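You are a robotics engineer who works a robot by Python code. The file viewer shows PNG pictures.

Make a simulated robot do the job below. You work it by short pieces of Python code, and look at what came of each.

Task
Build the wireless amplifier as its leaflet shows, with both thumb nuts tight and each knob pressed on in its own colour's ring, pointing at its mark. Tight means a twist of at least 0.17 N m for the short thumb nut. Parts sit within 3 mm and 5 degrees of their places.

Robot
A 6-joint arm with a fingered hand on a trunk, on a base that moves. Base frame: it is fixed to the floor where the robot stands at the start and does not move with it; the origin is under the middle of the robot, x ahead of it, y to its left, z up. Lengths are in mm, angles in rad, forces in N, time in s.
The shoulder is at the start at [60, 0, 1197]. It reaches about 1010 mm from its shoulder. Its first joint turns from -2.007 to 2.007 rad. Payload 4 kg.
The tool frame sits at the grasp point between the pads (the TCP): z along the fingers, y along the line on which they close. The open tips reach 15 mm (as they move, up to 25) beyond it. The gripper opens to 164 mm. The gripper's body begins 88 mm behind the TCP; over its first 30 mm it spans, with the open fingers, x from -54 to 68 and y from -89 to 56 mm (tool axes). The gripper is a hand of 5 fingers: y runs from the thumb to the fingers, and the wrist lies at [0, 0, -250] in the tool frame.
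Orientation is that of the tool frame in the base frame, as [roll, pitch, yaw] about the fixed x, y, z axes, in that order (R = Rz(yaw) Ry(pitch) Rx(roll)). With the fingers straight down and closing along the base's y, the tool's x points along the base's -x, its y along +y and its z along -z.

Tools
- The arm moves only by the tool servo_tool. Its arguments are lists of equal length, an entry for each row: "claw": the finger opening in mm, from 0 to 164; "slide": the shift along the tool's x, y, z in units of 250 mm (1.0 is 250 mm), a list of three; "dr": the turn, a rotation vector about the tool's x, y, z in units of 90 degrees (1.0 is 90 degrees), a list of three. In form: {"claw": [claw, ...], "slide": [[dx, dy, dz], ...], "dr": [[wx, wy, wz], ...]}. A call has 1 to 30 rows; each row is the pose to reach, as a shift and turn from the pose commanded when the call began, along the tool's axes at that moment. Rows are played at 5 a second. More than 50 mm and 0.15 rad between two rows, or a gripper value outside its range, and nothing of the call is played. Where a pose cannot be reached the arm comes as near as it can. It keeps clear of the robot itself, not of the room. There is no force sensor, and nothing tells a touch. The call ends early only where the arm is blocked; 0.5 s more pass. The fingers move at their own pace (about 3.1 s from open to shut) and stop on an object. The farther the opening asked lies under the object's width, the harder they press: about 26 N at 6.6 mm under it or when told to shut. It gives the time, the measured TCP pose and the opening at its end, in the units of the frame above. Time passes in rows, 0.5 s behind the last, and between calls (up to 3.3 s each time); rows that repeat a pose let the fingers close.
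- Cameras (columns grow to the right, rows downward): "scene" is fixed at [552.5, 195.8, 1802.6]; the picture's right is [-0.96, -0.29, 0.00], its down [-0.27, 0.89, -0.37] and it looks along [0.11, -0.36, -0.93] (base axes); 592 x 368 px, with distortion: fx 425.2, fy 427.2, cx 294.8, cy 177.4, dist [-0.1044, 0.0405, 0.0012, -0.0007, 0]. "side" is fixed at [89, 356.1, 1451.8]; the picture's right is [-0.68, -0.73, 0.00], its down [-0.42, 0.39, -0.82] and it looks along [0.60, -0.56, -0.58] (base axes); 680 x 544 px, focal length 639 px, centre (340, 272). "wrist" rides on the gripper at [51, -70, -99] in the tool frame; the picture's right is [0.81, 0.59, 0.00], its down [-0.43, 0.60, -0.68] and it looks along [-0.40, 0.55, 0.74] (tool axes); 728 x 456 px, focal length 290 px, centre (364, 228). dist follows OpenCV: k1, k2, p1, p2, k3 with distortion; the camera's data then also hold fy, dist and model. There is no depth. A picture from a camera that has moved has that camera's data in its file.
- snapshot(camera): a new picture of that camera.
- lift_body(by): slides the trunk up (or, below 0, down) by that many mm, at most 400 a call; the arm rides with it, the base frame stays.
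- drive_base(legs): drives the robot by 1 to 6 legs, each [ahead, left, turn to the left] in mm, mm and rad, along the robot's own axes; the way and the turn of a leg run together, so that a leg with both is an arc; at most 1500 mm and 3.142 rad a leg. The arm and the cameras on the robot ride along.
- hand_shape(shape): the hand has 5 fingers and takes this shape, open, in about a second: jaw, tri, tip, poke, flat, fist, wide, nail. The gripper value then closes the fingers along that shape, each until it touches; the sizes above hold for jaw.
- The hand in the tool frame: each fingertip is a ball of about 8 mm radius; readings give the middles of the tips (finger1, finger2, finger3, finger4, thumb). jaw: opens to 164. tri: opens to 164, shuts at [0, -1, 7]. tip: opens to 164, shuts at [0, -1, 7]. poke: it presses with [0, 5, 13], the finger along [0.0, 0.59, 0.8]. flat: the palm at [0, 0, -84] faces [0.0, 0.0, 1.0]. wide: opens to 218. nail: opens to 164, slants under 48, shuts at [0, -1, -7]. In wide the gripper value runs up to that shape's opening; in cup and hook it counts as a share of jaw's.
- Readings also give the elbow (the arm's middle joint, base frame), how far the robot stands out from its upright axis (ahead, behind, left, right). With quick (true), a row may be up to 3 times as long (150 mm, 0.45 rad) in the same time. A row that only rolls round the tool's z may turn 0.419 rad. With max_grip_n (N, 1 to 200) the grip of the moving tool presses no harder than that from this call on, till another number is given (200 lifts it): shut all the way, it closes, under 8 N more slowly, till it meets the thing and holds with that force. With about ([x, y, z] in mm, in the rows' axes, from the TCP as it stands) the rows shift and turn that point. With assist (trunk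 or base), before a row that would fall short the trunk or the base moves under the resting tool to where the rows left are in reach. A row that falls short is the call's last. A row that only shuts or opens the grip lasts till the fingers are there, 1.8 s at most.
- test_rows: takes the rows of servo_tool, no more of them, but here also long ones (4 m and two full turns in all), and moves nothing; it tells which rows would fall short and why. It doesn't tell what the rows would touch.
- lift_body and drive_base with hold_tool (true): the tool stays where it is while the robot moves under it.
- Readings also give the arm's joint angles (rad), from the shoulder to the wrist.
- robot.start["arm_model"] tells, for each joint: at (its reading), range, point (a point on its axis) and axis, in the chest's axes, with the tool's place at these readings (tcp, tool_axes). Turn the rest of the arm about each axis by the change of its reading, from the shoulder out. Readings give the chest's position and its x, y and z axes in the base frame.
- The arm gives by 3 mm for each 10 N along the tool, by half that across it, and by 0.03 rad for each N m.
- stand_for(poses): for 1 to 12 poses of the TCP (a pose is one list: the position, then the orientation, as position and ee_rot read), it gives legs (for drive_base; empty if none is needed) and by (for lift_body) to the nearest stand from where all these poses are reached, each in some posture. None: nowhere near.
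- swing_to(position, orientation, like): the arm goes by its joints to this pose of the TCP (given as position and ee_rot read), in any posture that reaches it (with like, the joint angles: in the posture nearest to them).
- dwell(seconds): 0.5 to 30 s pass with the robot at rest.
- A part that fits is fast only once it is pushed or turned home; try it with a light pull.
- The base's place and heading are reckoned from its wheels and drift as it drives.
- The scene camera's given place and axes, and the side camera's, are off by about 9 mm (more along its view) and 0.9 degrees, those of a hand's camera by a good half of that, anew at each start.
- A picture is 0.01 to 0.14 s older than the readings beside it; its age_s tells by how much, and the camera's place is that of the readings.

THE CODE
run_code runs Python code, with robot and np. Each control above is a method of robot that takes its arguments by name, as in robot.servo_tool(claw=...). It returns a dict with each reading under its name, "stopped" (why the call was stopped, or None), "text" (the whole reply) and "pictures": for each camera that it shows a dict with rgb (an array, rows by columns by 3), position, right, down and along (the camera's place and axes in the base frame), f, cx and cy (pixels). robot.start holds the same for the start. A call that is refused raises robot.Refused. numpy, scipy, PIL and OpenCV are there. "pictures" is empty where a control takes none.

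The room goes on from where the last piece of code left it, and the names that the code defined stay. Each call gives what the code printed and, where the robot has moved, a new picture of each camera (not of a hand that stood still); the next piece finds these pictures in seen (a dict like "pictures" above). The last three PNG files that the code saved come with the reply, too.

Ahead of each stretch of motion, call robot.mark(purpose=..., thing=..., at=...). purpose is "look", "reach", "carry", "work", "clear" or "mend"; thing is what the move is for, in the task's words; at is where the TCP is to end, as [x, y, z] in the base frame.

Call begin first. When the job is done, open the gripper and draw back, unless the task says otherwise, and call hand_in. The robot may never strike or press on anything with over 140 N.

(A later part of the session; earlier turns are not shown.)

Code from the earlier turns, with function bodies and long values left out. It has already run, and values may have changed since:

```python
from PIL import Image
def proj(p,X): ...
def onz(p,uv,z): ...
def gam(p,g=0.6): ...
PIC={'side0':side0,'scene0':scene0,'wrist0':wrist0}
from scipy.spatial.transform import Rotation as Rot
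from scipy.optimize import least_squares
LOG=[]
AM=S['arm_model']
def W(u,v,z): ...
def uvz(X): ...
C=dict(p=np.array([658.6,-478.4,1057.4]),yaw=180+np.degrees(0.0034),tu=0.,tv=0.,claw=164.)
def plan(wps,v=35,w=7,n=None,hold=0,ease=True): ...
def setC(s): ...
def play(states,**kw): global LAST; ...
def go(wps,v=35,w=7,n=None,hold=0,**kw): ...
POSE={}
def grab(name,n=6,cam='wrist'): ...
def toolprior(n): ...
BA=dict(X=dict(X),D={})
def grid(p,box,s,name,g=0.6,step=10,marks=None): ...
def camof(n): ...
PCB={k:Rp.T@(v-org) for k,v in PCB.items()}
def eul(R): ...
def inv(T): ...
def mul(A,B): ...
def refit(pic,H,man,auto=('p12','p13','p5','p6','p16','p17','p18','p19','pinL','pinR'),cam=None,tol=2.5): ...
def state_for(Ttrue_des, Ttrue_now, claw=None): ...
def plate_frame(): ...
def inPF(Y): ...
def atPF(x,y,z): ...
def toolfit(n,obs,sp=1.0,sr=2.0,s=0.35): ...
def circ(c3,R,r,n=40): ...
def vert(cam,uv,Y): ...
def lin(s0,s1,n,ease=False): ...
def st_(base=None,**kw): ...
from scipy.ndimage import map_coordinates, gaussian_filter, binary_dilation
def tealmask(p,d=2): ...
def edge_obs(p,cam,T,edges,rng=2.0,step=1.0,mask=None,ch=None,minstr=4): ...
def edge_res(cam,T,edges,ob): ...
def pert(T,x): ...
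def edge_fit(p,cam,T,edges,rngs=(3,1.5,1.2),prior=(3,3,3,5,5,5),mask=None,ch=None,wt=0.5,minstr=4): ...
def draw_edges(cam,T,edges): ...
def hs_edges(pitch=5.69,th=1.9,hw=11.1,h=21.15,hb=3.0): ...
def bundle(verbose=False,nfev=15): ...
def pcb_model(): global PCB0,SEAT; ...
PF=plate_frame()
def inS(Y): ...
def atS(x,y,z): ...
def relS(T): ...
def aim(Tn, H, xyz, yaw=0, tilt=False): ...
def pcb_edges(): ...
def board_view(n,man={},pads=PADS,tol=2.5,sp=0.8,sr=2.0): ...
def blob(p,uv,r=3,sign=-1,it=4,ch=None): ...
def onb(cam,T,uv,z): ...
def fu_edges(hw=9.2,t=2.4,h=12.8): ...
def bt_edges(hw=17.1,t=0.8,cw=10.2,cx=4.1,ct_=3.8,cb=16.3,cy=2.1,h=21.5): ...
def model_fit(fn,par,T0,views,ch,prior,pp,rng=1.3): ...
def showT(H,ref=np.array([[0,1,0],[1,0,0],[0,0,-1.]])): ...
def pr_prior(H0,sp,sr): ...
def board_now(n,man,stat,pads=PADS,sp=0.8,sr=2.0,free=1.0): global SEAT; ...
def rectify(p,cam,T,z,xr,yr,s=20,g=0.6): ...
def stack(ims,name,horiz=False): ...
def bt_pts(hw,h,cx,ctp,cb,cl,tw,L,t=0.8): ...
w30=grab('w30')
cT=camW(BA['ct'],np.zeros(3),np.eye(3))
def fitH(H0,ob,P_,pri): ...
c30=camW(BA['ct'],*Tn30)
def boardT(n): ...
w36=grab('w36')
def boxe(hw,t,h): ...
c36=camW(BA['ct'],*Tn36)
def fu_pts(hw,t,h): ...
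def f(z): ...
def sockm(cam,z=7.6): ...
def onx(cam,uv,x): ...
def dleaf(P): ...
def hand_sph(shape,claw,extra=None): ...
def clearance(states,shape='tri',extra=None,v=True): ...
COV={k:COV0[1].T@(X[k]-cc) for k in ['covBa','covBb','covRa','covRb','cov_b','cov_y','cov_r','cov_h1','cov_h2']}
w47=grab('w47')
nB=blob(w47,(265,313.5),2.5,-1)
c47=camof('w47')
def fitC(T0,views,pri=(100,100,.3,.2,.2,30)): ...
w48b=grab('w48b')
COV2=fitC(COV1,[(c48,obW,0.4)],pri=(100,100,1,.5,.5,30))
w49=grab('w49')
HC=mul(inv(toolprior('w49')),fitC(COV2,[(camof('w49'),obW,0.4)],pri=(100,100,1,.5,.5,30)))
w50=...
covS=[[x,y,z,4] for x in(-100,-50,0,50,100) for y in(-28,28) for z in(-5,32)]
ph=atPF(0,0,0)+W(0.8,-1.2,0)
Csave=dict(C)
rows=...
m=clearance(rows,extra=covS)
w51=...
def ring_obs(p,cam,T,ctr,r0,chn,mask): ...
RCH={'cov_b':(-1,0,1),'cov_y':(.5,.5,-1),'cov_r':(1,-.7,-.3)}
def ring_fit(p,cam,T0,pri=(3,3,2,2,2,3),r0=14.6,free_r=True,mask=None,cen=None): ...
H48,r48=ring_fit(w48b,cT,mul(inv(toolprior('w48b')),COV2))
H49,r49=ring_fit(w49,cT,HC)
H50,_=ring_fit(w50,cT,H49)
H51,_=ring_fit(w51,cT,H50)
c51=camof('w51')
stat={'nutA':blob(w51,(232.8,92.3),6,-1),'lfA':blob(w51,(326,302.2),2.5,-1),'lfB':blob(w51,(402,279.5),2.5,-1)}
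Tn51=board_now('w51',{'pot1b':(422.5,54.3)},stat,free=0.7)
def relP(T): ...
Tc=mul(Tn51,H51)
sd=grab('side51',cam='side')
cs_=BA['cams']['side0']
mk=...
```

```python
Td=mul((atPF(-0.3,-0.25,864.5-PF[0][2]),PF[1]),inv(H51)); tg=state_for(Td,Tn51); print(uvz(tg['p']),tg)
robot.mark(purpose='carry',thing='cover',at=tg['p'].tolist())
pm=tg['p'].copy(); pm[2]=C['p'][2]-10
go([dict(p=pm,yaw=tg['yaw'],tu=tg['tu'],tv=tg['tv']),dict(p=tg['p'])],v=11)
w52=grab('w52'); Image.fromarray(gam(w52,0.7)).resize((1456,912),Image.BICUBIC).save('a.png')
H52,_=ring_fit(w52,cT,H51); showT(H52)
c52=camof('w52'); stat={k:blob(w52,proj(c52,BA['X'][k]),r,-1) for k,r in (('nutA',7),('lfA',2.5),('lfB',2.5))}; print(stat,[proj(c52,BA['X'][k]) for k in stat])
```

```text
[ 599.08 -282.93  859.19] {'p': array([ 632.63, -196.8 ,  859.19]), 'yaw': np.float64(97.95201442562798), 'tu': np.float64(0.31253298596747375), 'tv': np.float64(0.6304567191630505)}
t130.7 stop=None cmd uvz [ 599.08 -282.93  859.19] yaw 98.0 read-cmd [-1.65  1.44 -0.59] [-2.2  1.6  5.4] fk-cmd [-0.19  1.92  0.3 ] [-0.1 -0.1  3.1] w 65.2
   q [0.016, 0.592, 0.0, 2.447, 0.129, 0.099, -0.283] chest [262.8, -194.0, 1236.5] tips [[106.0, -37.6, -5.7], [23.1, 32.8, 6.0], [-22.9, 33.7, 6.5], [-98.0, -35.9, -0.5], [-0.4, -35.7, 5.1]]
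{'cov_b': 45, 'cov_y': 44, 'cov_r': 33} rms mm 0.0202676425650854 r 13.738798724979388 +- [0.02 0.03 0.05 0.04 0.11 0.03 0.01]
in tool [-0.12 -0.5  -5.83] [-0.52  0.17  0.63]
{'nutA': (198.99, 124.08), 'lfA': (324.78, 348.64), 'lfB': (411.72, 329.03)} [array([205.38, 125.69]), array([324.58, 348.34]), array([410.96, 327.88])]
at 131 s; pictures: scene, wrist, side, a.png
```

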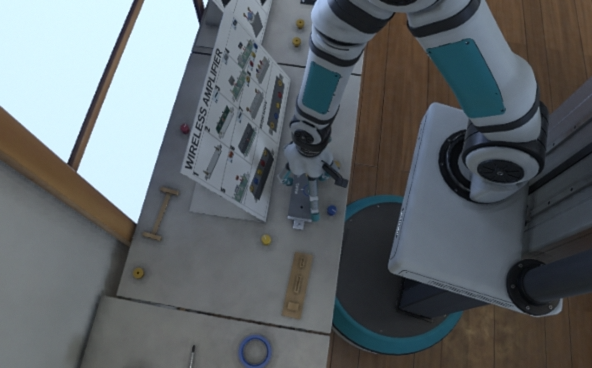

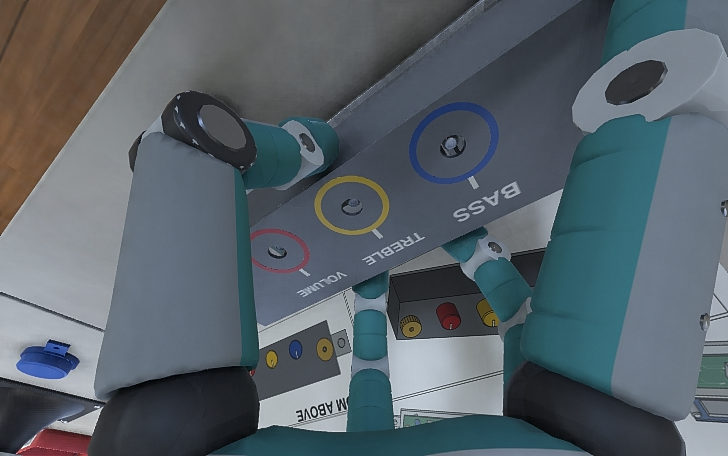

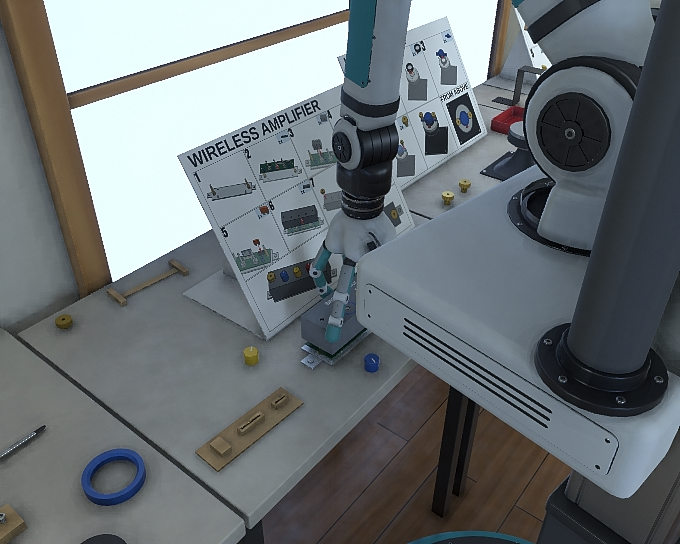

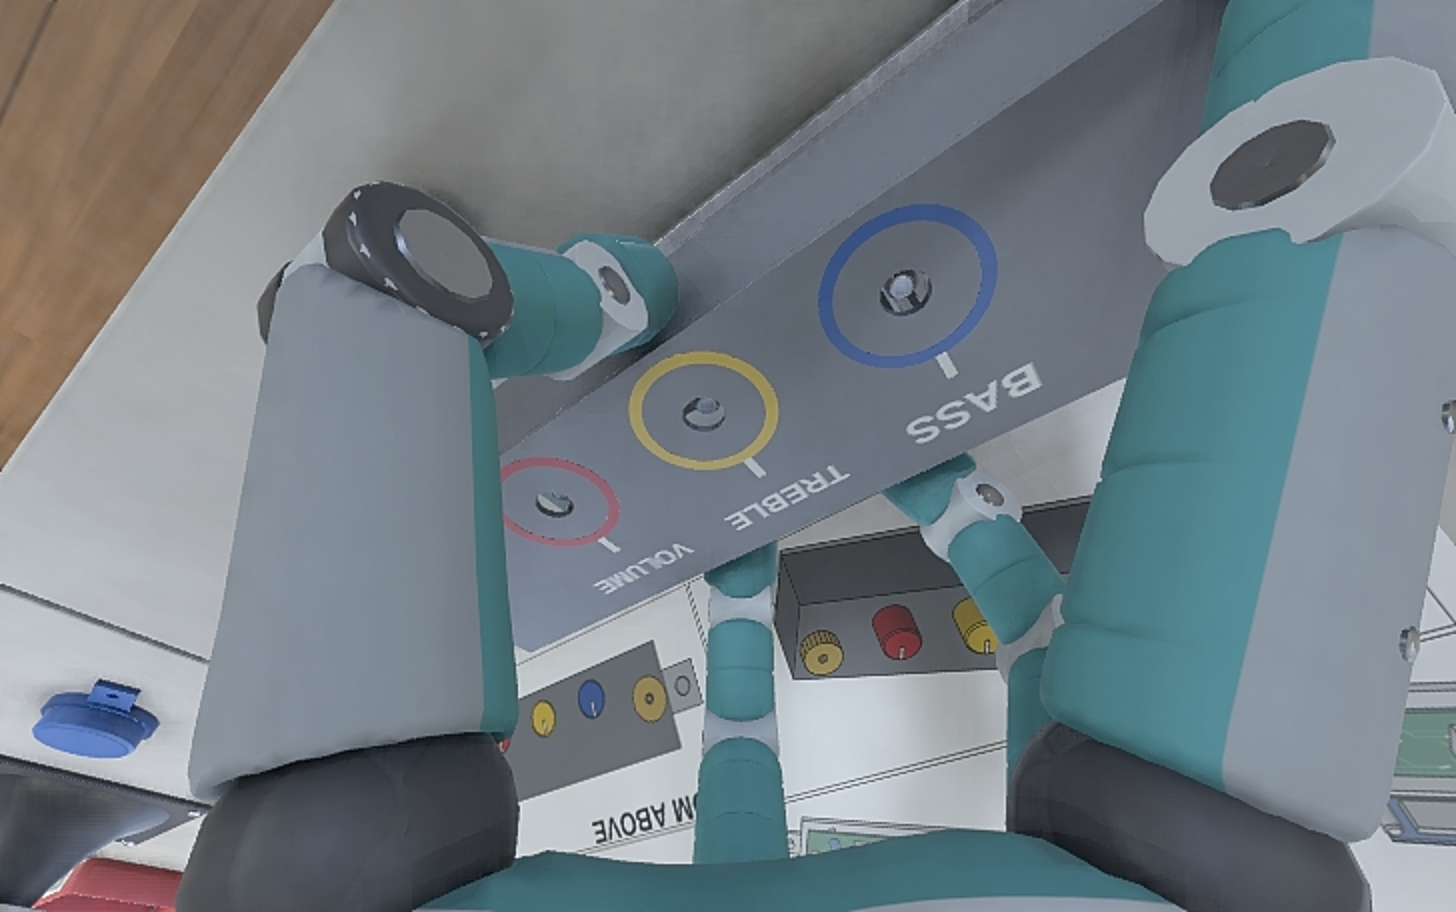

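```python
grid(w52,(432,126,474,166),12,'a.png',g=0.7,step=5); grid(w52,(333,187,373,227),12,'b.png',g=0.7,step=5)
stack([Image.open('a.png'),Image.open('b.png')],'a.png',True)
print([proj(c52,atS(*PCB[k])) for k in('shaft1','shaft2','shaft3')])
Tn52=toolfit('w52',{k:stat[k] for k in('lfA','lfB')})
Tc=mul(Tn52,H52); print(relP(Tc))
sd=grab('side52',cam='side')
mk=[proj(cs_,Tc[0]+Tc[1]@np.array(a)) for a in [(-29,101.4,0),(29,101.4,0),(-29,101.4,-41),(29,101.4,-41),(0,88.3,0)]]
grid(sd,(285,290,385,375),9,'b.png',g=0.7,marks=mk)
```

```text
[array([450.87, 140.98]), array([352.6, 200.6]), array([279.86, 245.68])]
toolfit px [ 0.1  0.3 -0.2 -0.3] true-cmd [-0.83  0.94 -0.82] [-1.6  0.6  4.2]
(array([-1.41, -0.82, 54.59]), array([ 0.02, -0.1 ,  0.12]))
at 131 s; pictures: a.png, b.png
```

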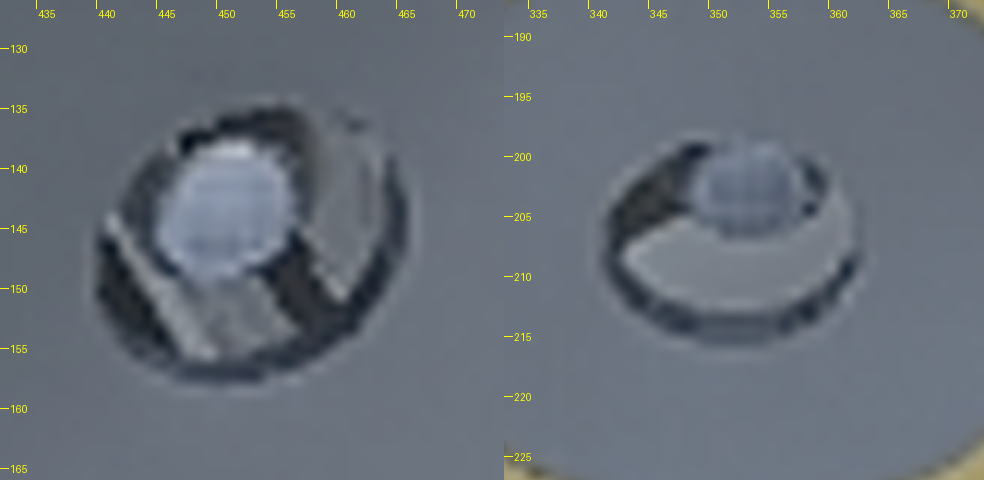

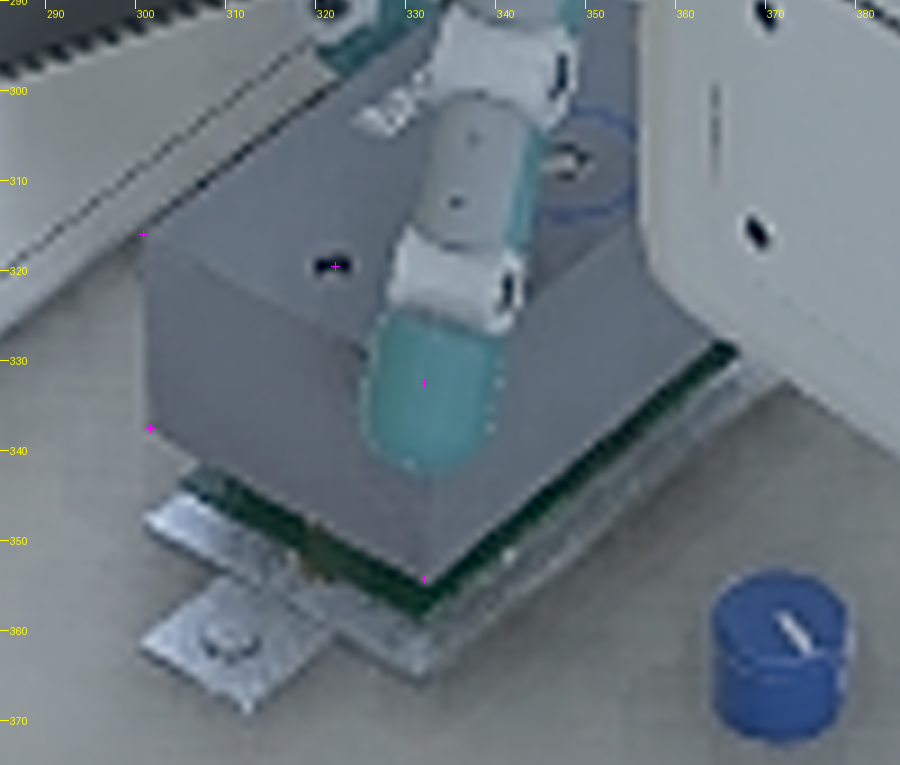

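```python
Tn52=board_now('w52',{'shaft1':(450.7,143.9),'shaft2':(353.4,202.6)},{k:stat[k] for k in('lfA','lfB')},pads=[],free=0.3)
Tc=mul(Tn52,H52); print(relP(Tc))
for k in('shaft1','shaft2','shaft3'): print(k,Tc[1].T@(atS(*PCB[k])-Tc[0]))
for k in('postN','postF'): print(k,Tc[1].T@(BA['X'][k]-Tc[0]))
```

```text
{'shaft1': (0.6, -0.2), 'shaft2': (-0.5, 0.3), 'lfA': (0.8, 0.8), 'lfB': (-1.3, -1.0)}
true-cmd [-1.53  1.55 -0.23] [-1.3  1.1  3.7] board in plate [-1.01 -0.28  0.91] -0.12460922099999716
(array([-2.1 , -0.2 , 55.18]), array([ 0.05, -0.07,  0.1 ]))
shaft1 [-10.46  43.86  -5.06]
shaft2 [-10.55  -0.52  -5.19]
shaft3 [-10.4  -44.73  -4.98]
postN [  2.28  88.14 -11.03]
postF [  1.89 -88.33 -11.07]
at 131 s; pictures: none, as the robot has not moved
```

```python
dB=PF[1]@np.array([1.7,-0.2,0])
robot.mark(purpose='carry',thing='cover',at=(C['p']+dB+[0,0,-7.5]).tolist())
play([st_(d=dB+[0,0,-0.5]),st_(d=dB+[0,0,-2]),st_(d=dB+[0,0,-4.5]),st_(d=dB+[0,0,-7.5])])
w53=grab('w53')
H53,_=ring_fit(w53,cT,H52); showT(H53)
c53=camof('w53'); stat={k:blob(w53,proj(c53,BA['X'][k]),r,-1) for k,r in (('lfA',2.5),('lfB',2.5))}
grid(w53,(432,126,474,166),12,'a.png',g=0.7,step=5); grid(w53,(333,187,373,227),12,'b.png',g=0.7,step=5); grid(w53,(258,232,298,272),12,'c.png',g=0.7,step=5)
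stack([Image.open('a.png'),Image.open('b.png'),Image.open('c.png')],'a.png',True)
sd=grab('side53',cam='side'); grid(sd,(285,290,385,375),9,'b.png',g=0.7)
```

```text
t131.8 stop=None cmd uvz [ 600.79 -283.11  851.69] yaw 98.0 read-cmd [ 0.88  0.83 -0.99] [-1.  -0.3  2.4] fk-cmd [ 0.63  1.63 -0.01] [-0.  -0.1  3. ] w 64.0
   q [0.016, 0.621, 0.0, 2.431, 0.148, 0.086, -0.302] chest [262.8, -194.1, 1236.5] tips [[106.0, -37.6, -5.7], [23.4, 33.2, 7.2], [-23.9, 34.9, 7.4], [-98.0, -35.9, -0.5], [-0.4, -35.7, 5.1]]
{'cov_b': 45, 'cov_y': 44, 'cov_r': 32} rms mm 0.02545393820443999 r 13.739839369505592 +- [0.02 0.03 0.05 0.04 0.12 0.03 0.01]
in tool [-0.14 -0.67 -5.56] [-0.65  0.13  0.7 ]
at 132 s; pictures: scene, wrist, side, c.png, a.png, b.png
```

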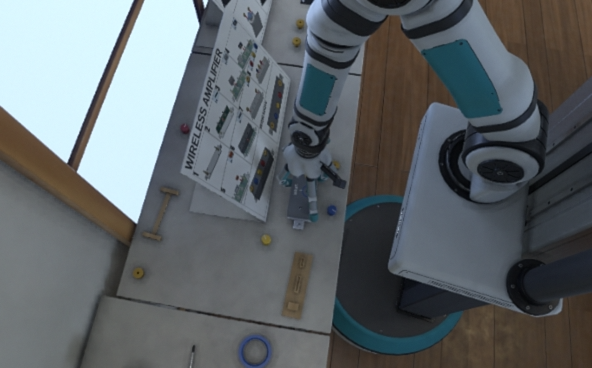

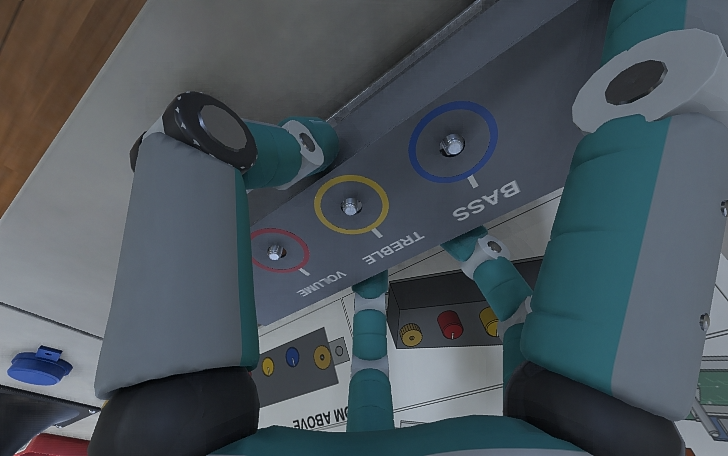

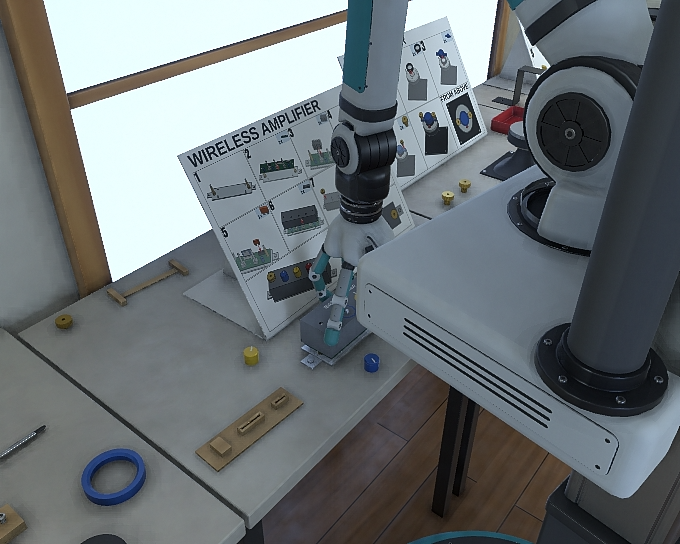

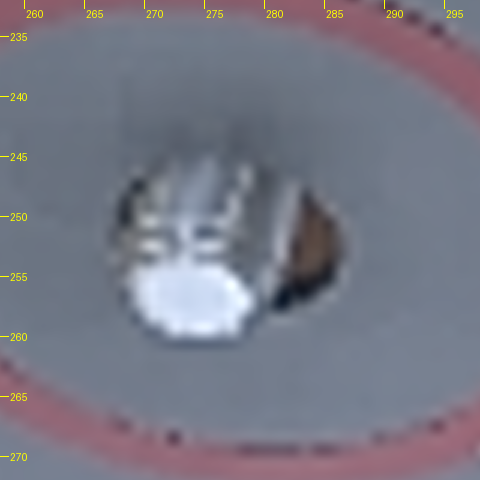

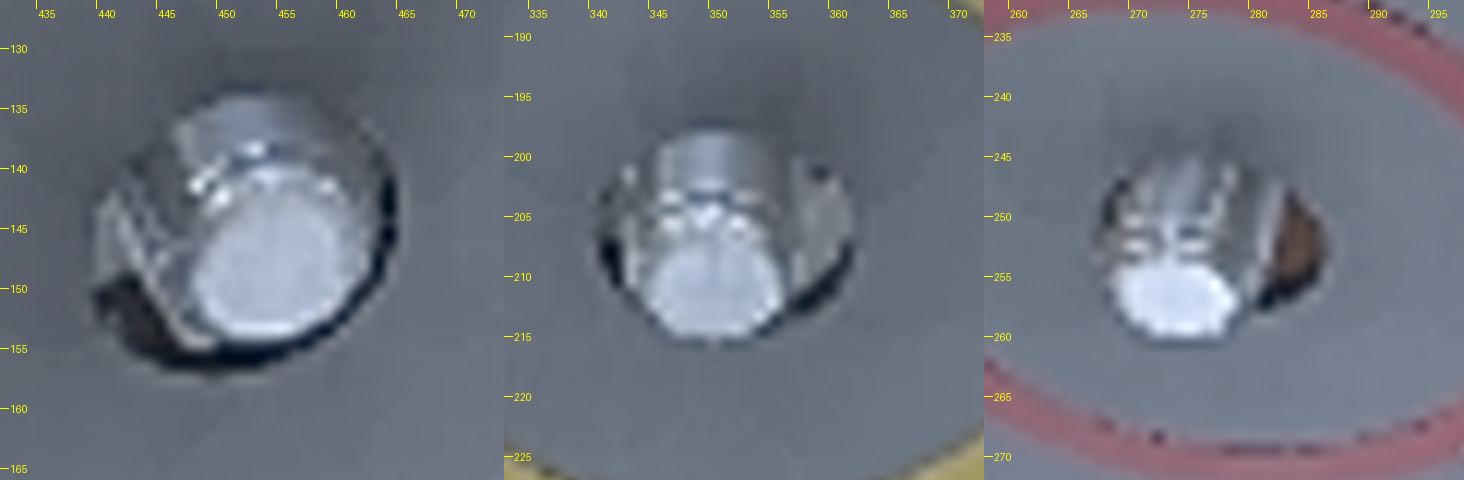

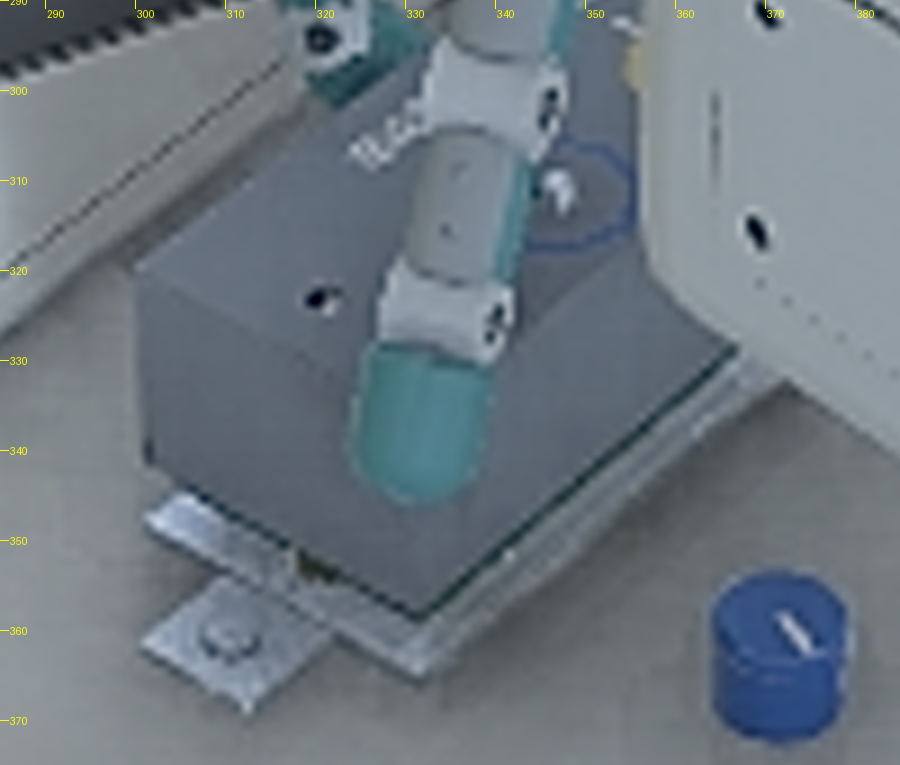

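```python
Tn53=board_now('w53',{'shaft1':(454.5,148.0),'shaft2':(350.6,211.0),'shaft3':(274.0,257.0)},{k:stat[k] for k in('lfA','lfB')},pads=[],free=0.3)
Tc=mul(Tn53,H53); print(relP(Tc))
for k in('shaft1','shaft2','shaft3'): print(k,Tc[1].T@(atS(*PCB[k])-Tc[0]))
for k in('postN','postF'): print(k,Tc[1].T@(BA['X'][k]-Tc[0]))
```

```text
{'shaft1': (0.7, 0.7), 'shaft2': (-1.6, -1.0), 'shaft3': (0.1, -0.1), 'lfA': (1.2, 2.6), 'lfB': (-0.4, -1.4)}
true-cmd [-0.49  1.22 -0.92] [-0.8  0.   3.5] board in plate [-0.79 -0.21  0.91] 0.0343418464894405
(array([ 0.46, -0.76, 46.71]), array([-0.07, -0.18,  0.15]))
shaft1 [-12.87  44.47   3.52]
shaft2 [-12.88   0.09   3.3 ]
shaft3 [-12.65 -44.12   3.42]
postN [-0.19 88.71 -2.39]
postF [ -0.75 -87.75  -2.77]
at 132 s; pictures: none, as the robot has not moved
```

```python
dB=PF[1]@np.array([-0.2,0.25,0])
robot.mark(purpose='carry',thing='cover',at=(C['p']+dB+[0,0,-15]).tolist())
r=play([st_(d=dB+[0,0,-1]),st_(d=dB+[0,0,-3]),st_(d=dB+[0,0,-5]),st_(d=dB+[0,0,-7])])
w54=grab('w54',n=3); H54,_=ring_fit(w54,cT,H53); showT(H54)
dz=toolprior('w54')[0][2]-C['p'][2]; print(dz)
if dz<1.0 and abs(H54[0][2]-H53[0][2])<0.6:
    play([st_(d=[0,0,-2.5]),st_(d=[0,0,-5]),st_(d=[0,0,-7.3]),st_(d=[0,0,-9])])
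    w55=grab('w55'); H55,_=ring_fit(w55,cT,H54); showT(H55); print(relP(mul(toolprior('w55'),H55)))
sd=grab('side55',cam='side'); grid(sd,(285,290,385,375),9,'b.png',g=0.7)
```

```text
t132.9 stop=None cmd uvz [ 600.58 -282.86  844.69] yaw 98.0 read-cmd [-1.06  1.08 -1.39] [-1.  -0.3  2.4] fk-cmd [-0.75  2.31  0.23] [-0.1  1.6  1.9] w 64.1
   q [0.014, 0.644, 0.0, 2.426, 0.182, 0.07, -0.333] chest [262.7, -194.0, 1236.5] tips [[106.0, -37.6, -5.7], [23.4, 33.2, 7.2], [-23.9, 34.9, 7.4], [-98.0, -35.9, -0.5], [-0.4, -35.7, 5.1]]
{'cov_b': 45, 'cov_y': 44, 'cov_r': 30} rms mm 0.10163582959951073 r 13.747695441835553 +- [0.02 0.03 0.05 0.05 0.12 0.04 0.01]
in tool [-0.16 -0.78 -5.5 ] [-0.78  0.09  0.66]
-0.2731102829794736
t134.0 stop=None cmd uvz [ 600.58 -282.86  835.69] yaw 98.0 read-cmd [-1.72  1.48  1.31] [ 0.  -0.1  0.4] fk-cmd [-0.54  2.39  3.07] [1.1 1.7 2.8] w 64.3
   q [0.014, 0.667, 0.0, 2.416, 0.237, 0.058, -0.389] chest [262.2, -194.2, 1236.7] tips [[107.0, -37.0, -6.6], [22.7, 32.7, 5.2], [-23.5, 32.6, 5.0], [-98.0, -35.9, -0.5], [-0.4, -35.7, 5.1]]
{'cov_b': 43, 'cov_y': 40, 'cov_r': 27} rms mm 0.04565178832595902 r 13.736459951760981 +- [0.02 0.03 0.05 0.06 0.13 0.04 0.01]
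in tool [-0.21 -0.84 -6.32] [-0.67  0.16  0.76]
(array([ 0.06, -0.45, 33.99]), array([ 0.01, -0.13,  0.08]))
at 134 s; pictures: scene, wrist, side, b.png
```

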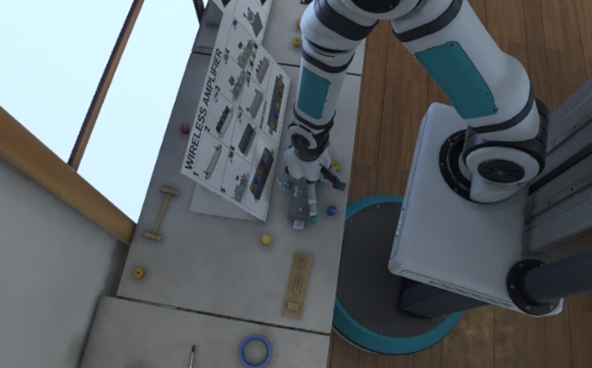

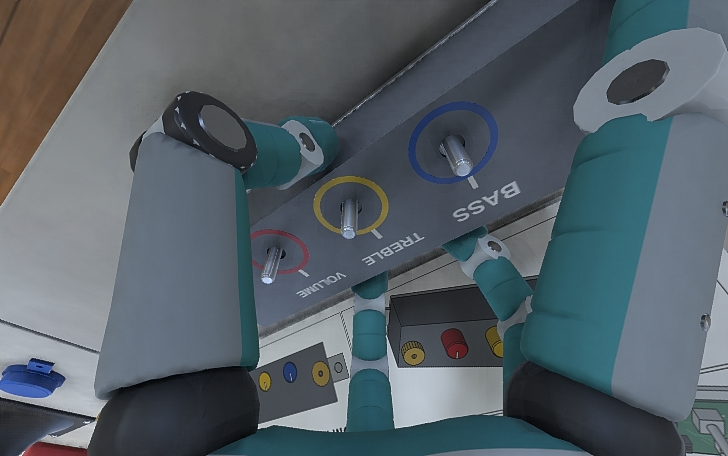

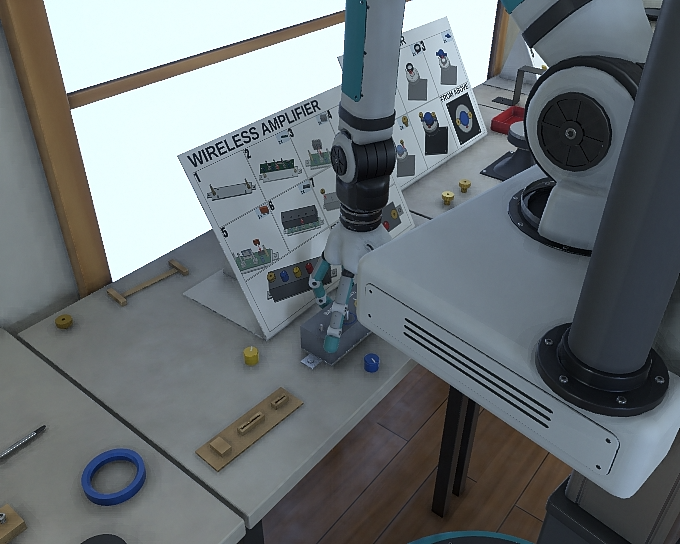

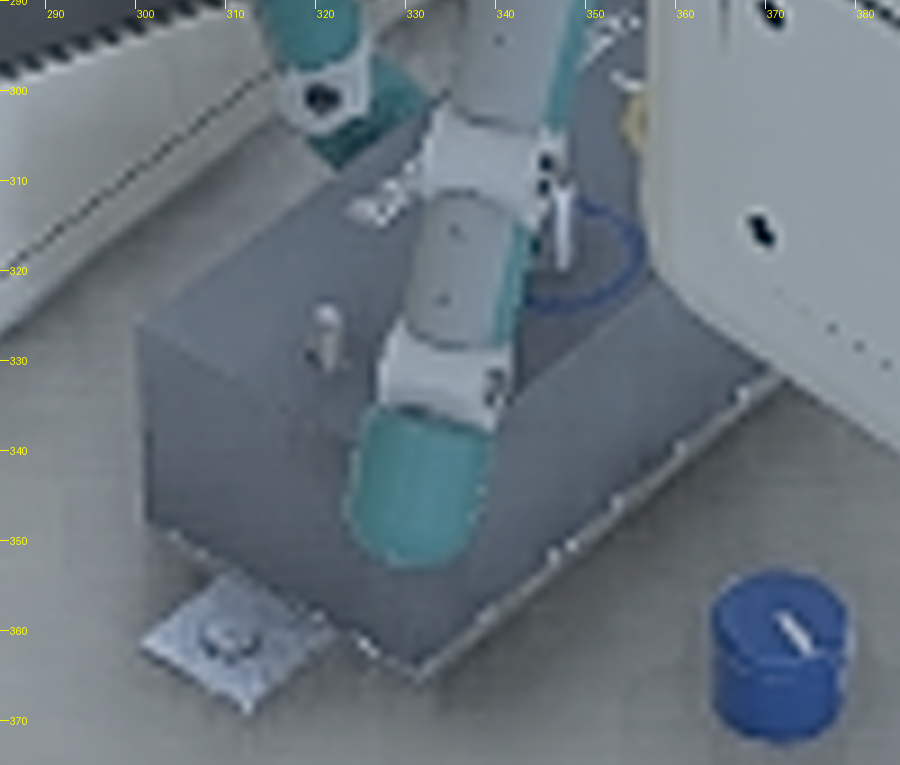

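```python
for c_,r_ in LOG:
    q=r_['joint angles']
    print(r_['t'],uvz(c_[:3]).round(),c_[3:].round(1),q,r_['chest position'][2],r_['shape'])
print(AM); print(BA['ct']['position'])
```

```text
7.4 [ 600. -215.  950.] [98.  0.  0. 70.] [-0.209, 0.143, 0.0, 2.519, 0.003, 0.482, 0.068] 1196.4 tri
10.1 [800.  -5. 935.] [98.  0.  0. 70.] [-0.564, 0.672, 0.0, 1.702, 0.003, 0.77, 0.424] 1195.9 tri
15.5 [ 928. -179.  893.] [98.3  0.   0.  70. ] [-0.229, 1.175, 0.0, 1.241, 0.003, 0.726, 0.087] 1320.6 tri
18.3 [ 947. -179.  819.] [98.6  0.   0.  70. ] [-0.227, 1.4, 0.0, 0.997, 0.002, 0.745, 0.079] 1320.6 tri
20.0 [ 947. -179.  818.] [98.6  0.   0.  40. ] [-0.227, 1.405, 0.0, 0.991, 0.002, 0.745, 0.079] 1320.6 tri
23.8 [ 947. -179.  818.] [98.6  0.   0.  78. ] [-0.227, 1.405, 0.0, 0.991, 0.002, 0.745, 0.08] 1320.6 tri
26.4 [ 935. -130.  842.] [94.7  0.   0.  24. ] [-0.304, 1.326, 0.0, 1.079, 0.0, 0.737, 0.229] 1320.6 tri
28.3 [ 935. -130.  842.] [94.7  0.   0.   0. ] [-0.302, 1.326, 0.0, 1.08, 0.0, 0.735, 0.227] 1320.6 tri
30.4 [ 925. -115.  880.] [94.7  0.   0.   0. ] [-0.33, 1.218, 0.0, 1.189, 0.0, 0.737, 0.255] 1320.6 tri
36.0 [ 588. -282.  988.] [95.4  0.   0.   0. ] [0.009, 0.417, 0.0, 2.517, -0.003, 0.209, -0.091] 1318.9 tri
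39.5 [ 586. -286.  887.] [91.2  3.2 -0.7  0. ] [0.017, 0.468, 0.0, 2.546, -0.066, 0.073, 0.03] 1236.2 tri
42.8 [ 586. -286.  864.] [91.6  3.2 -0.7  0. ] [0.019, 0.557, 0.0, 2.522, -0.192, 0.009, 0.152] 1236.2 tri
45.5 [ 586. -286.  835.] [91.6  3.2 -0.5  0. ] [0.019, 0.656, 0.0, 2.485, 0.026, -0.054, -0.066] 1236.3 tri
47.4 [ 586. -286.  838.] [91.6  3.2 -0.5 28. ] [0.023, 0.656, 0.0, 2.485, 0.023, -0.052, -0.065] 1236.2 tri
51.1 [568.  15. 905.] [132.   0.   0. 164.] [-0.876, 0.51, 0.0, 2.3, 0.007, 0.332, 0.14] 1235.8 tri
56.5 [576.  23. 834.] [132.1   0.    0.   44. ] [-0.878, 0.73, 0.0, 2.204, 0.016, 0.206, 0.133] 1235.8 jaw
58.0 [576.  23. 834.] [132.1   0.    0.    0. ] [-0.878, 0.73, 0.0, 2.204, 0.016, 0.206, 0.133] 1235.8 jaw
62.1 [ 609. -239.  877.] [134.9   0.    0.    0. ] [-0.138, 0.534, 0.0, 2.447, -0.005, 0.162, -0.639] 1236.7 jaw
64.3 [ 609. -238.  847.] [135.2   0.   -0.    0. ] [-0.143, 0.639, 0.0, 2.41, -0.024, 0.093, -0.621] 1236.7 jaw
66.1 [ 609. -239.  839.] [134.3   0.   -0.    0. ] [-0.14, 0.668, 0.0, 2.4, -0.044, 0.077, -0.592] 1236.7 jaw
68.0 [ 609. -239.  832.] [134.3   0.   -0.    0. ] [-0.14, 0.679, 0.0, 2.393, -0.023, 0.079, -0.613] 1236.0 jaw
69.1 [ 609. -239.  839.] [134.3   0.   -0.    0. ] [-0.14, 0.665, 0.0, 2.403, -0.017, 0.073, -0.611] 1236.0 jaw
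71.2 [ 609. -239.  836.] [134.3   0.   -0.   43. ] [-0.14, 0.674, 0.0, 2.4, -0.033, 0.068, -0.595] 1236.0 jaw
74.4 [573. -28. 885.] [ 96.   0.  -0. 140.] [-0.775, 0.543, 0.0, 2.354, 0.012, 0.246, 0.663] 1235.9 jaw
79.8 [575. -28. 831.] [96.  0. -0. 20.] [-0.771, 0.716, 0.0, 2.293, 0.023, 0.134, 0.646] 1235.9 tri
81.4 [575. -28. 831.] [96.  0. -0.  0.] [-0.773, 0.716, 0.0, 2.292, 0.023, 0.134, 0.648] 1235.9 tri
86.4 [ 612. -302.  856.] [98.7  0.  -0.   0. ] [0.059, 0.618, 0.0, 2.395, -0.007, 0.129, -0.199] 1235.4 tri
87.6 [ 610. -301.  848.] [97.5 -0.   0.   0. ] [0.054, 0.641, 0.0, 2.393, -0.019, 0.11, -0.166] 1235.4 tri
89.0 [ 610. -302.  842.] [97. -0.  0.  0.] [0.054, 0.656, 0.0, 2.386, -0.03, 0.101, -0.148] 1235.5 tri
90.5 [ 610. -302.  835.] [97. -0.  0.  0.] [0.056, 0.665, 0.0, 2.382, -0.028, 0.094, -0.15] 1237.6 tri
91.7 [ 612. -302.  843.] [97. -0.  0.  0.] [0.056, 0.66, 0.0, 2.381, -0.028, 0.106, -0.152] 1236.2 tri
92.7 [ 612. -302.  837.] [97. -0.  0.  0.] [0.056, 0.67, 0.0, 2.375, -0.03, 0.096, -0.148] 1236.3 tri
93.4 [ 612. -302.  832.] [97. -0.  0.  0.] [0.056, 0.684, 0.0, 2.37, -0.031, 0.089, -0.147] 1236.2 tri
94.0 [ 611. -302.  829.] [97. -0.  0.  0.] [0.056, 0.686, 0.0, 2.37, -0.021, 0.084, -0.159] 1237.7 tri
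95.3 [ 611. -302.  838.] [97. -0.  0.  0.] [0.058, 0.677, 0.0, 2.375, -0.031, 0.093, -0.148] 1236.8 tri
98.2 [ 611. -302.  884.] [97. -0.  0. 20.] [0.058, 0.52, 0.0, 2.424, -0.014, 0.199, -0.164] 1236.9 tri
100.4 [573. -79. 852.] [98.5 -0.   0.  24. ] [-0.653, 0.625, 0.0, 2.405, -0.012, 0.11, 0.524] 1236.5 tri
103.1 [575. -81. 826.] [97.9 -0.   0.   0. ] [-0.646, 0.716, 0.0, 2.367, -0.017, 0.058, 0.531] 1236.5 tri
106.6 [ 614. -348.  846.] [100.9  -0.    0.    0. ] [0.187, 0.66, 0.0, 2.344, -0.01, 0.141, -0.368] 1237.1 tri
107.6 [ 613. -348.  840.] [100.2  -0.    0.    0. ] [0.19, 0.679, 0.0, 2.34, -0.002, 0.124, -0.368] 1237.1 tri
108.9 [ 612. -348.  835.] [99.8 -0.   0.   0. ] [0.19, 0.689, 0.0, 2.337, 0.002, 0.117, -0.361] 1237.2 tri
109.8 [ 612. -348.  829.] [99.8 -0.   0.   0. ] [0.188, 0.693, 0.0, 2.335, -0.002, 0.11, -0.356] 1236.6 tri
110.3 [ 612. -348.  827.] [99.8 -0.   0.   0. ] [0.19, 0.696, 0.0, 2.332, 0.007, 0.112, -0.367] 1236.5 tri
112.2 [ 607. -348.  851.] [103.8  -0.    0.   22. ] [0.194, 0.641, 0.0, 2.367, -0.01, 0.136, -0.419] 1236.1 tri
114.8 [ 609. -349.  843.] [103.8  -0.    0.    0. ] [0.194, 0.646, 0.0, 2.358, -0.009, 0.131, -0.422] 1236.6 tri
115.9 [ 609. -349.  885.] [103.8  -0.    0.   22. ] [0.194, 0.527, 0.0, 2.396, -0.007, 0.218, -0.422] 1236.4 tri
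119.6 [771. -41. 861.] [182.7  -0.    0.   92. ] [-0.525, 0.833, 0.0, 1.799, 0.003, 0.513, -1.091] 1236.3 tri
121.1 [730.  19. 860.] [187.3  -0.    0.   92. ] [-0.667, 0.819, 0.0, 1.836, 0.007, 0.489, -1.033] 1236.3 tri
122.8 [724.  24. 834.] [187.3  -0.    0.   80. ] [-0.682, 0.876, 0.0, 1.819, 0.009, 0.449, -1.021] 1236.3 tri
124.3 [724.  24. 834.] [187.3  -0.    0.   45. ] [-0.681, 0.874, 0.0, 1.819, 0.01, 0.45, -1.019] 1236.3 tri
129.2 [ 600. -283.  903.] [98.7 -0.   0.  45. ] [0.002, 0.44, 0.0, 2.48, -0.01, 0.223, -0.143] 1236.5 tri
130.7 [ 599. -283.  859.] [98.   0.3  0.6 45. ] [0.016, 0.592, 0.0, 2.447, 0.129, 0.099, -0.283] 1236.5 tri
131.8 [ 601. -283.  852.] [98.   0.3  0.6 45. ] [0.016, 0.621, 0.0, 2.431, 0.148, 0.086, -0.302] 1236.5 tri
132.9 [ 601. -283.  845.] [98.   0.3  0.6 45. ] [0.014, 0.644, 0.0, 2.426, 0.182, 0.07, -0.333] 1236.5 tri
134.0 [ 601. -283.  836.] [98.   0.3  0.6 45. ] [0.014, 0.667, 0.0, 2.416, 0.237, 0.058, -0.389] 1236.7 tri
{'at': [0.69883, 0.18867, 0.0, 2.07712, -0.00017, 0.87563, -2.26963], 'range': [[-1.95477, 1.95477], [-0.31416, 2.70526], [0.0, 0.0], [0.03491, 2.56563], [-2.86234, 2.86234], [-1.41372, 1.41372], [-3.00197, 3.00197]], 'point': [[59.2, 0.1, -99.6], [59.1, 0.1, 0.4], [74.2, -12.7, 104.3], [138.8, -67.1, 339.6], [234.0, -147.1, 286.8], [395.8, -282.9, 110.9], [395.8, -282.9, 40.9]], 'axis': [[0.0008, -0.0001, -1.0], [0.6433, 0.7656, 0.0004], [0.0, 0.0, 0.0], [0.6433, 0.7656, 0.0004], [0.5885, -0.4941, -0.6399], [0.6433, 0.7656, 0.0004], [0.0008, -0.0002, -1.0]], 'slides': [False, False, False, False, False, False, False], 'tcp': [396.0, -282.9, -139.1], 'tool_axes': [[-1.0, 0.0, -0.0008], [0.0, 1.0, -0.0002], [0.0008, -0.0002, -1.0]]}
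[ 46.85 -68.66 -97.54]
at 134 s; pictures: none, as the robot has not moved
```

```python
def sph(cam,P,r):
    d=P-cam['position']; d/=np.linalg.norm(d); a=np.cross(d,[0.3,0.5,0.1]); a/=np.linalg.norm(a); b=np.cross(d,a)
    return proj(cam,[P+r*(np.cos(t)*a+np.sin(t)*b) for t in np.linspace(0,2*np.pi,40)])
tp=np.array(POSE['w36']['r']['fingertips'])
grid(w36,(280,130,480,300),5,'a.png',g=0.7,marks=[sph(cT,t,8) for t in tp])
T48=toolprior('w48'); tp=np.array(POSE['w48']['r']['fingertips'])
grid(PIC['side48'],(60,290,240,420),6,'b.png',g=0.7,marks=[sph(cs_,T48[0]+T48[1]@t,8) for t in tp])
grid(w51,(270,370,360,440),12,'c.png',g=0.7)
```

```text
at 134 s; pictures: a.png, b.png, c.png
```

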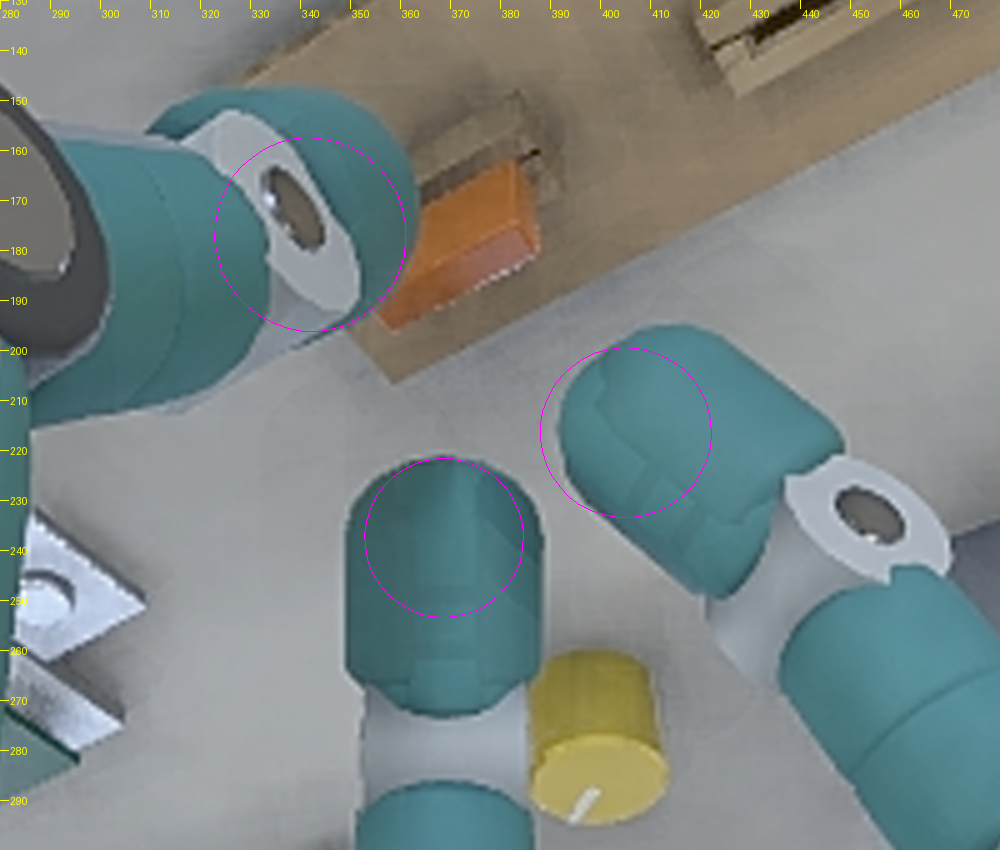

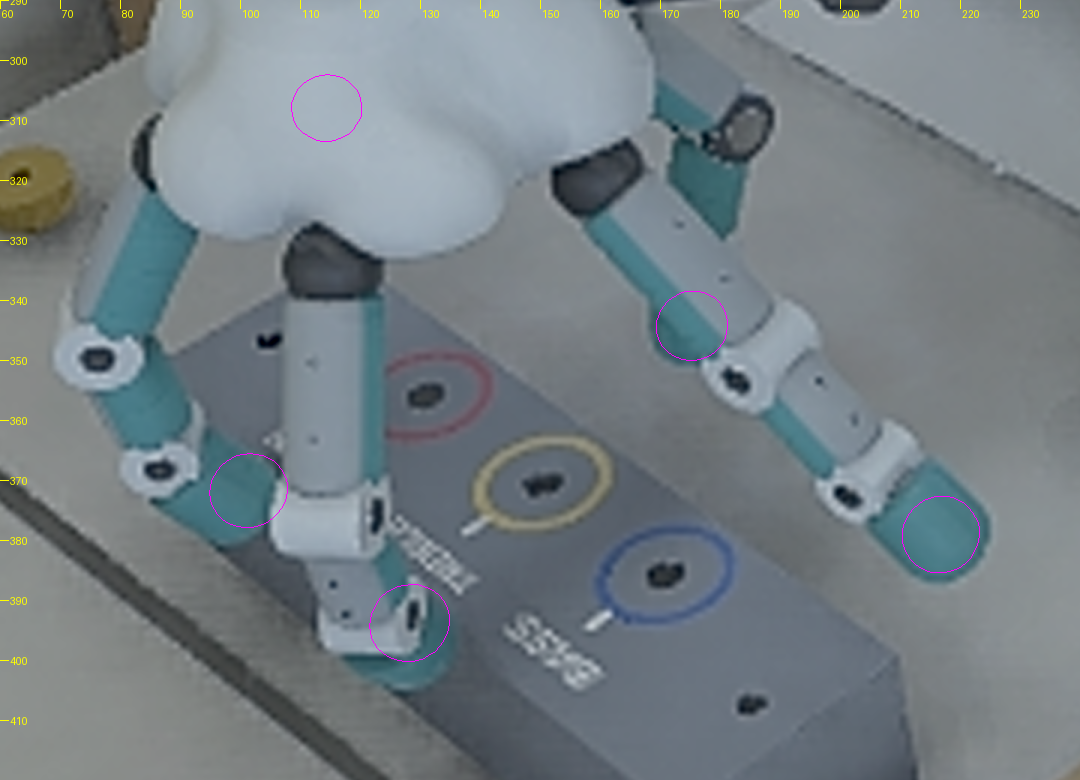

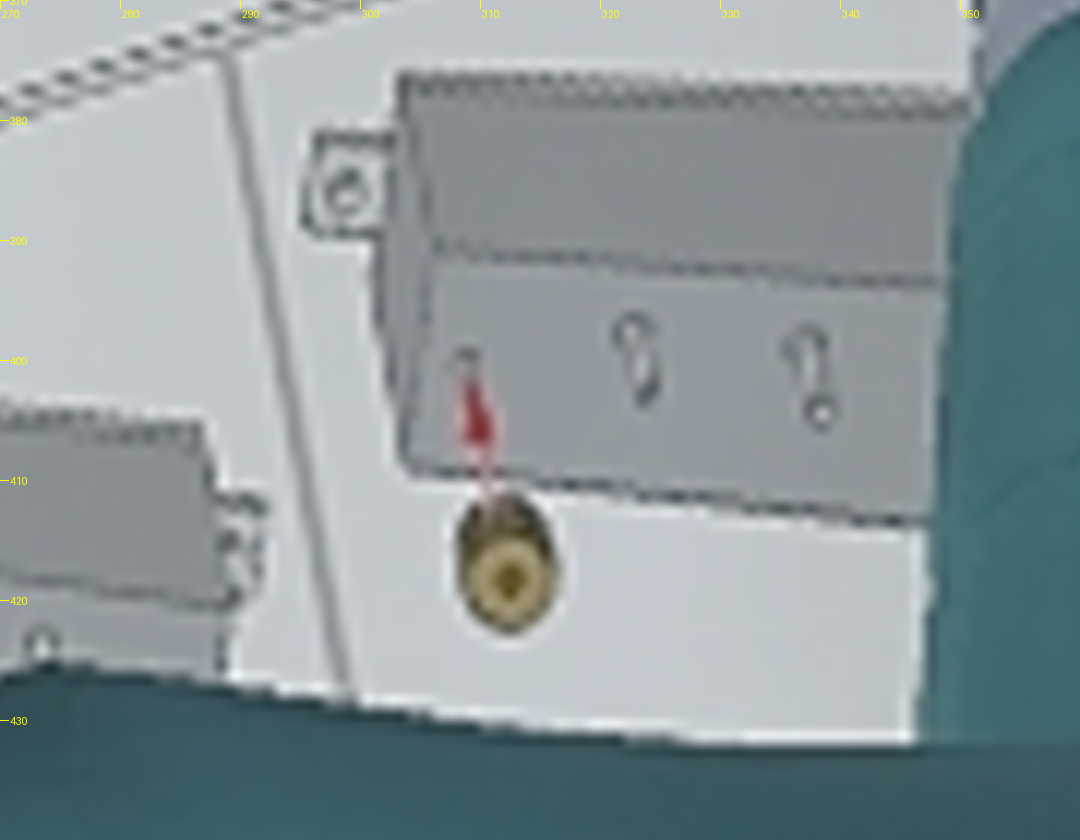

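```python
def infinger(uv,ang,lat):
    u=np.array([np.cos(np.radians(ang)),np.sin(np.radians(ang)),0]); n=np.array([u[1],-u[0],0]); o=cT['position']
    if n@o<0: n=-n
    d=cT['along']+(uv[0]-cT['cx'])/cT['f']*cT['right']+(uv[1]-cT['cy'])/cT['f']*cT['down']
    P=o+d*(lat-n@o)/(n@d); return np.array([P@u,P[2]]).round(1)
for lat in (8,9.5):
    print('lat',lat)
    print('claw21 f2 DIP',infinger((454,233),54,lat),'PIP',infinger((510,298),54,lat+1),'thumb IP',infinger((338.5,171.5),-90,lat+1),'MCP',infinger((278,163),-90,lat+3))
    print('claw2 f2 DIP',infinger((434.5,229),54,lat),'PIP',infinger((490,294),54,lat+1),'thumb IP',infinger((356.5,193),-90,lat+1),'MCP',infinger((306,195),-90,lat+3))
    print('claw90 f2 DIP',infinger((517,254),54,lat),'thumb IP',infinger((274,106),-90,lat+1),'MCP',infinger((182,105),-90,lat+3))
def cyl(cam,c,r,z0,z1):
    t=np.linspace(0,2*np.pi,40); return [proj(cam,np.c_[c[0]+r*np.cos(t),c[1]+r*np.sin(t),np.full(40,z)]) for z in(z0,z1)]
c37=camof('w37'); nA=BA['X']['nutA']
grid(w36,(60,270,115,310),14,'a.png',g=0.7,marks=cyl(c36,nA,13,812.5,799.5))
nBp=onz(c47,nB,812.55)
grid(w47,(240,285,300,335),14,'b.png',g=0.7,marks=cyl(c47,nBp,13,812.5,799.5))
grid(w30,(155,50,240,130),10,'c.png',g=0.7,marks=cyl(c30,nA,13,812.5,799.5))
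```

```text
lat 8
claw21 f2 DIP [35.5 -6.6] PIP [ 50.1 -37. ] thumb IP [ 31.5 -12.4] MCP [ 52.8 -38.8]
claw2 f2 DIP [26.1 -7.2] PIP [ 41.7 -37.1] thumb IP [ 21.3 -13.3] MCP [ 43.3 -40.5]
claw90 f2 DIP [ 66.3 -10.1] thumb IP [ 59.4 -15.1] MCP [ 72.3 -46.9]
lat 9.5
claw21 f2 DIP [34.2 -8.5] PIP [ 48.4 -38.3] thumb IP [ 33.  -15.8] MCP [ 53.5 -41.3]
claw2 f2 DIP [24.9 -9.1] PIP [ 40.1 -38.4] thumb IP [ 23.2 -16.7] MCP [ 44.4 -42.9]
claw90 f2 DIP [ 64.3 -11.9] thumb IP [ 59.8 -18.4] MCP [ 72.2 -49. ]
at 134 s; pictures: a.png, b.png, c.png
```

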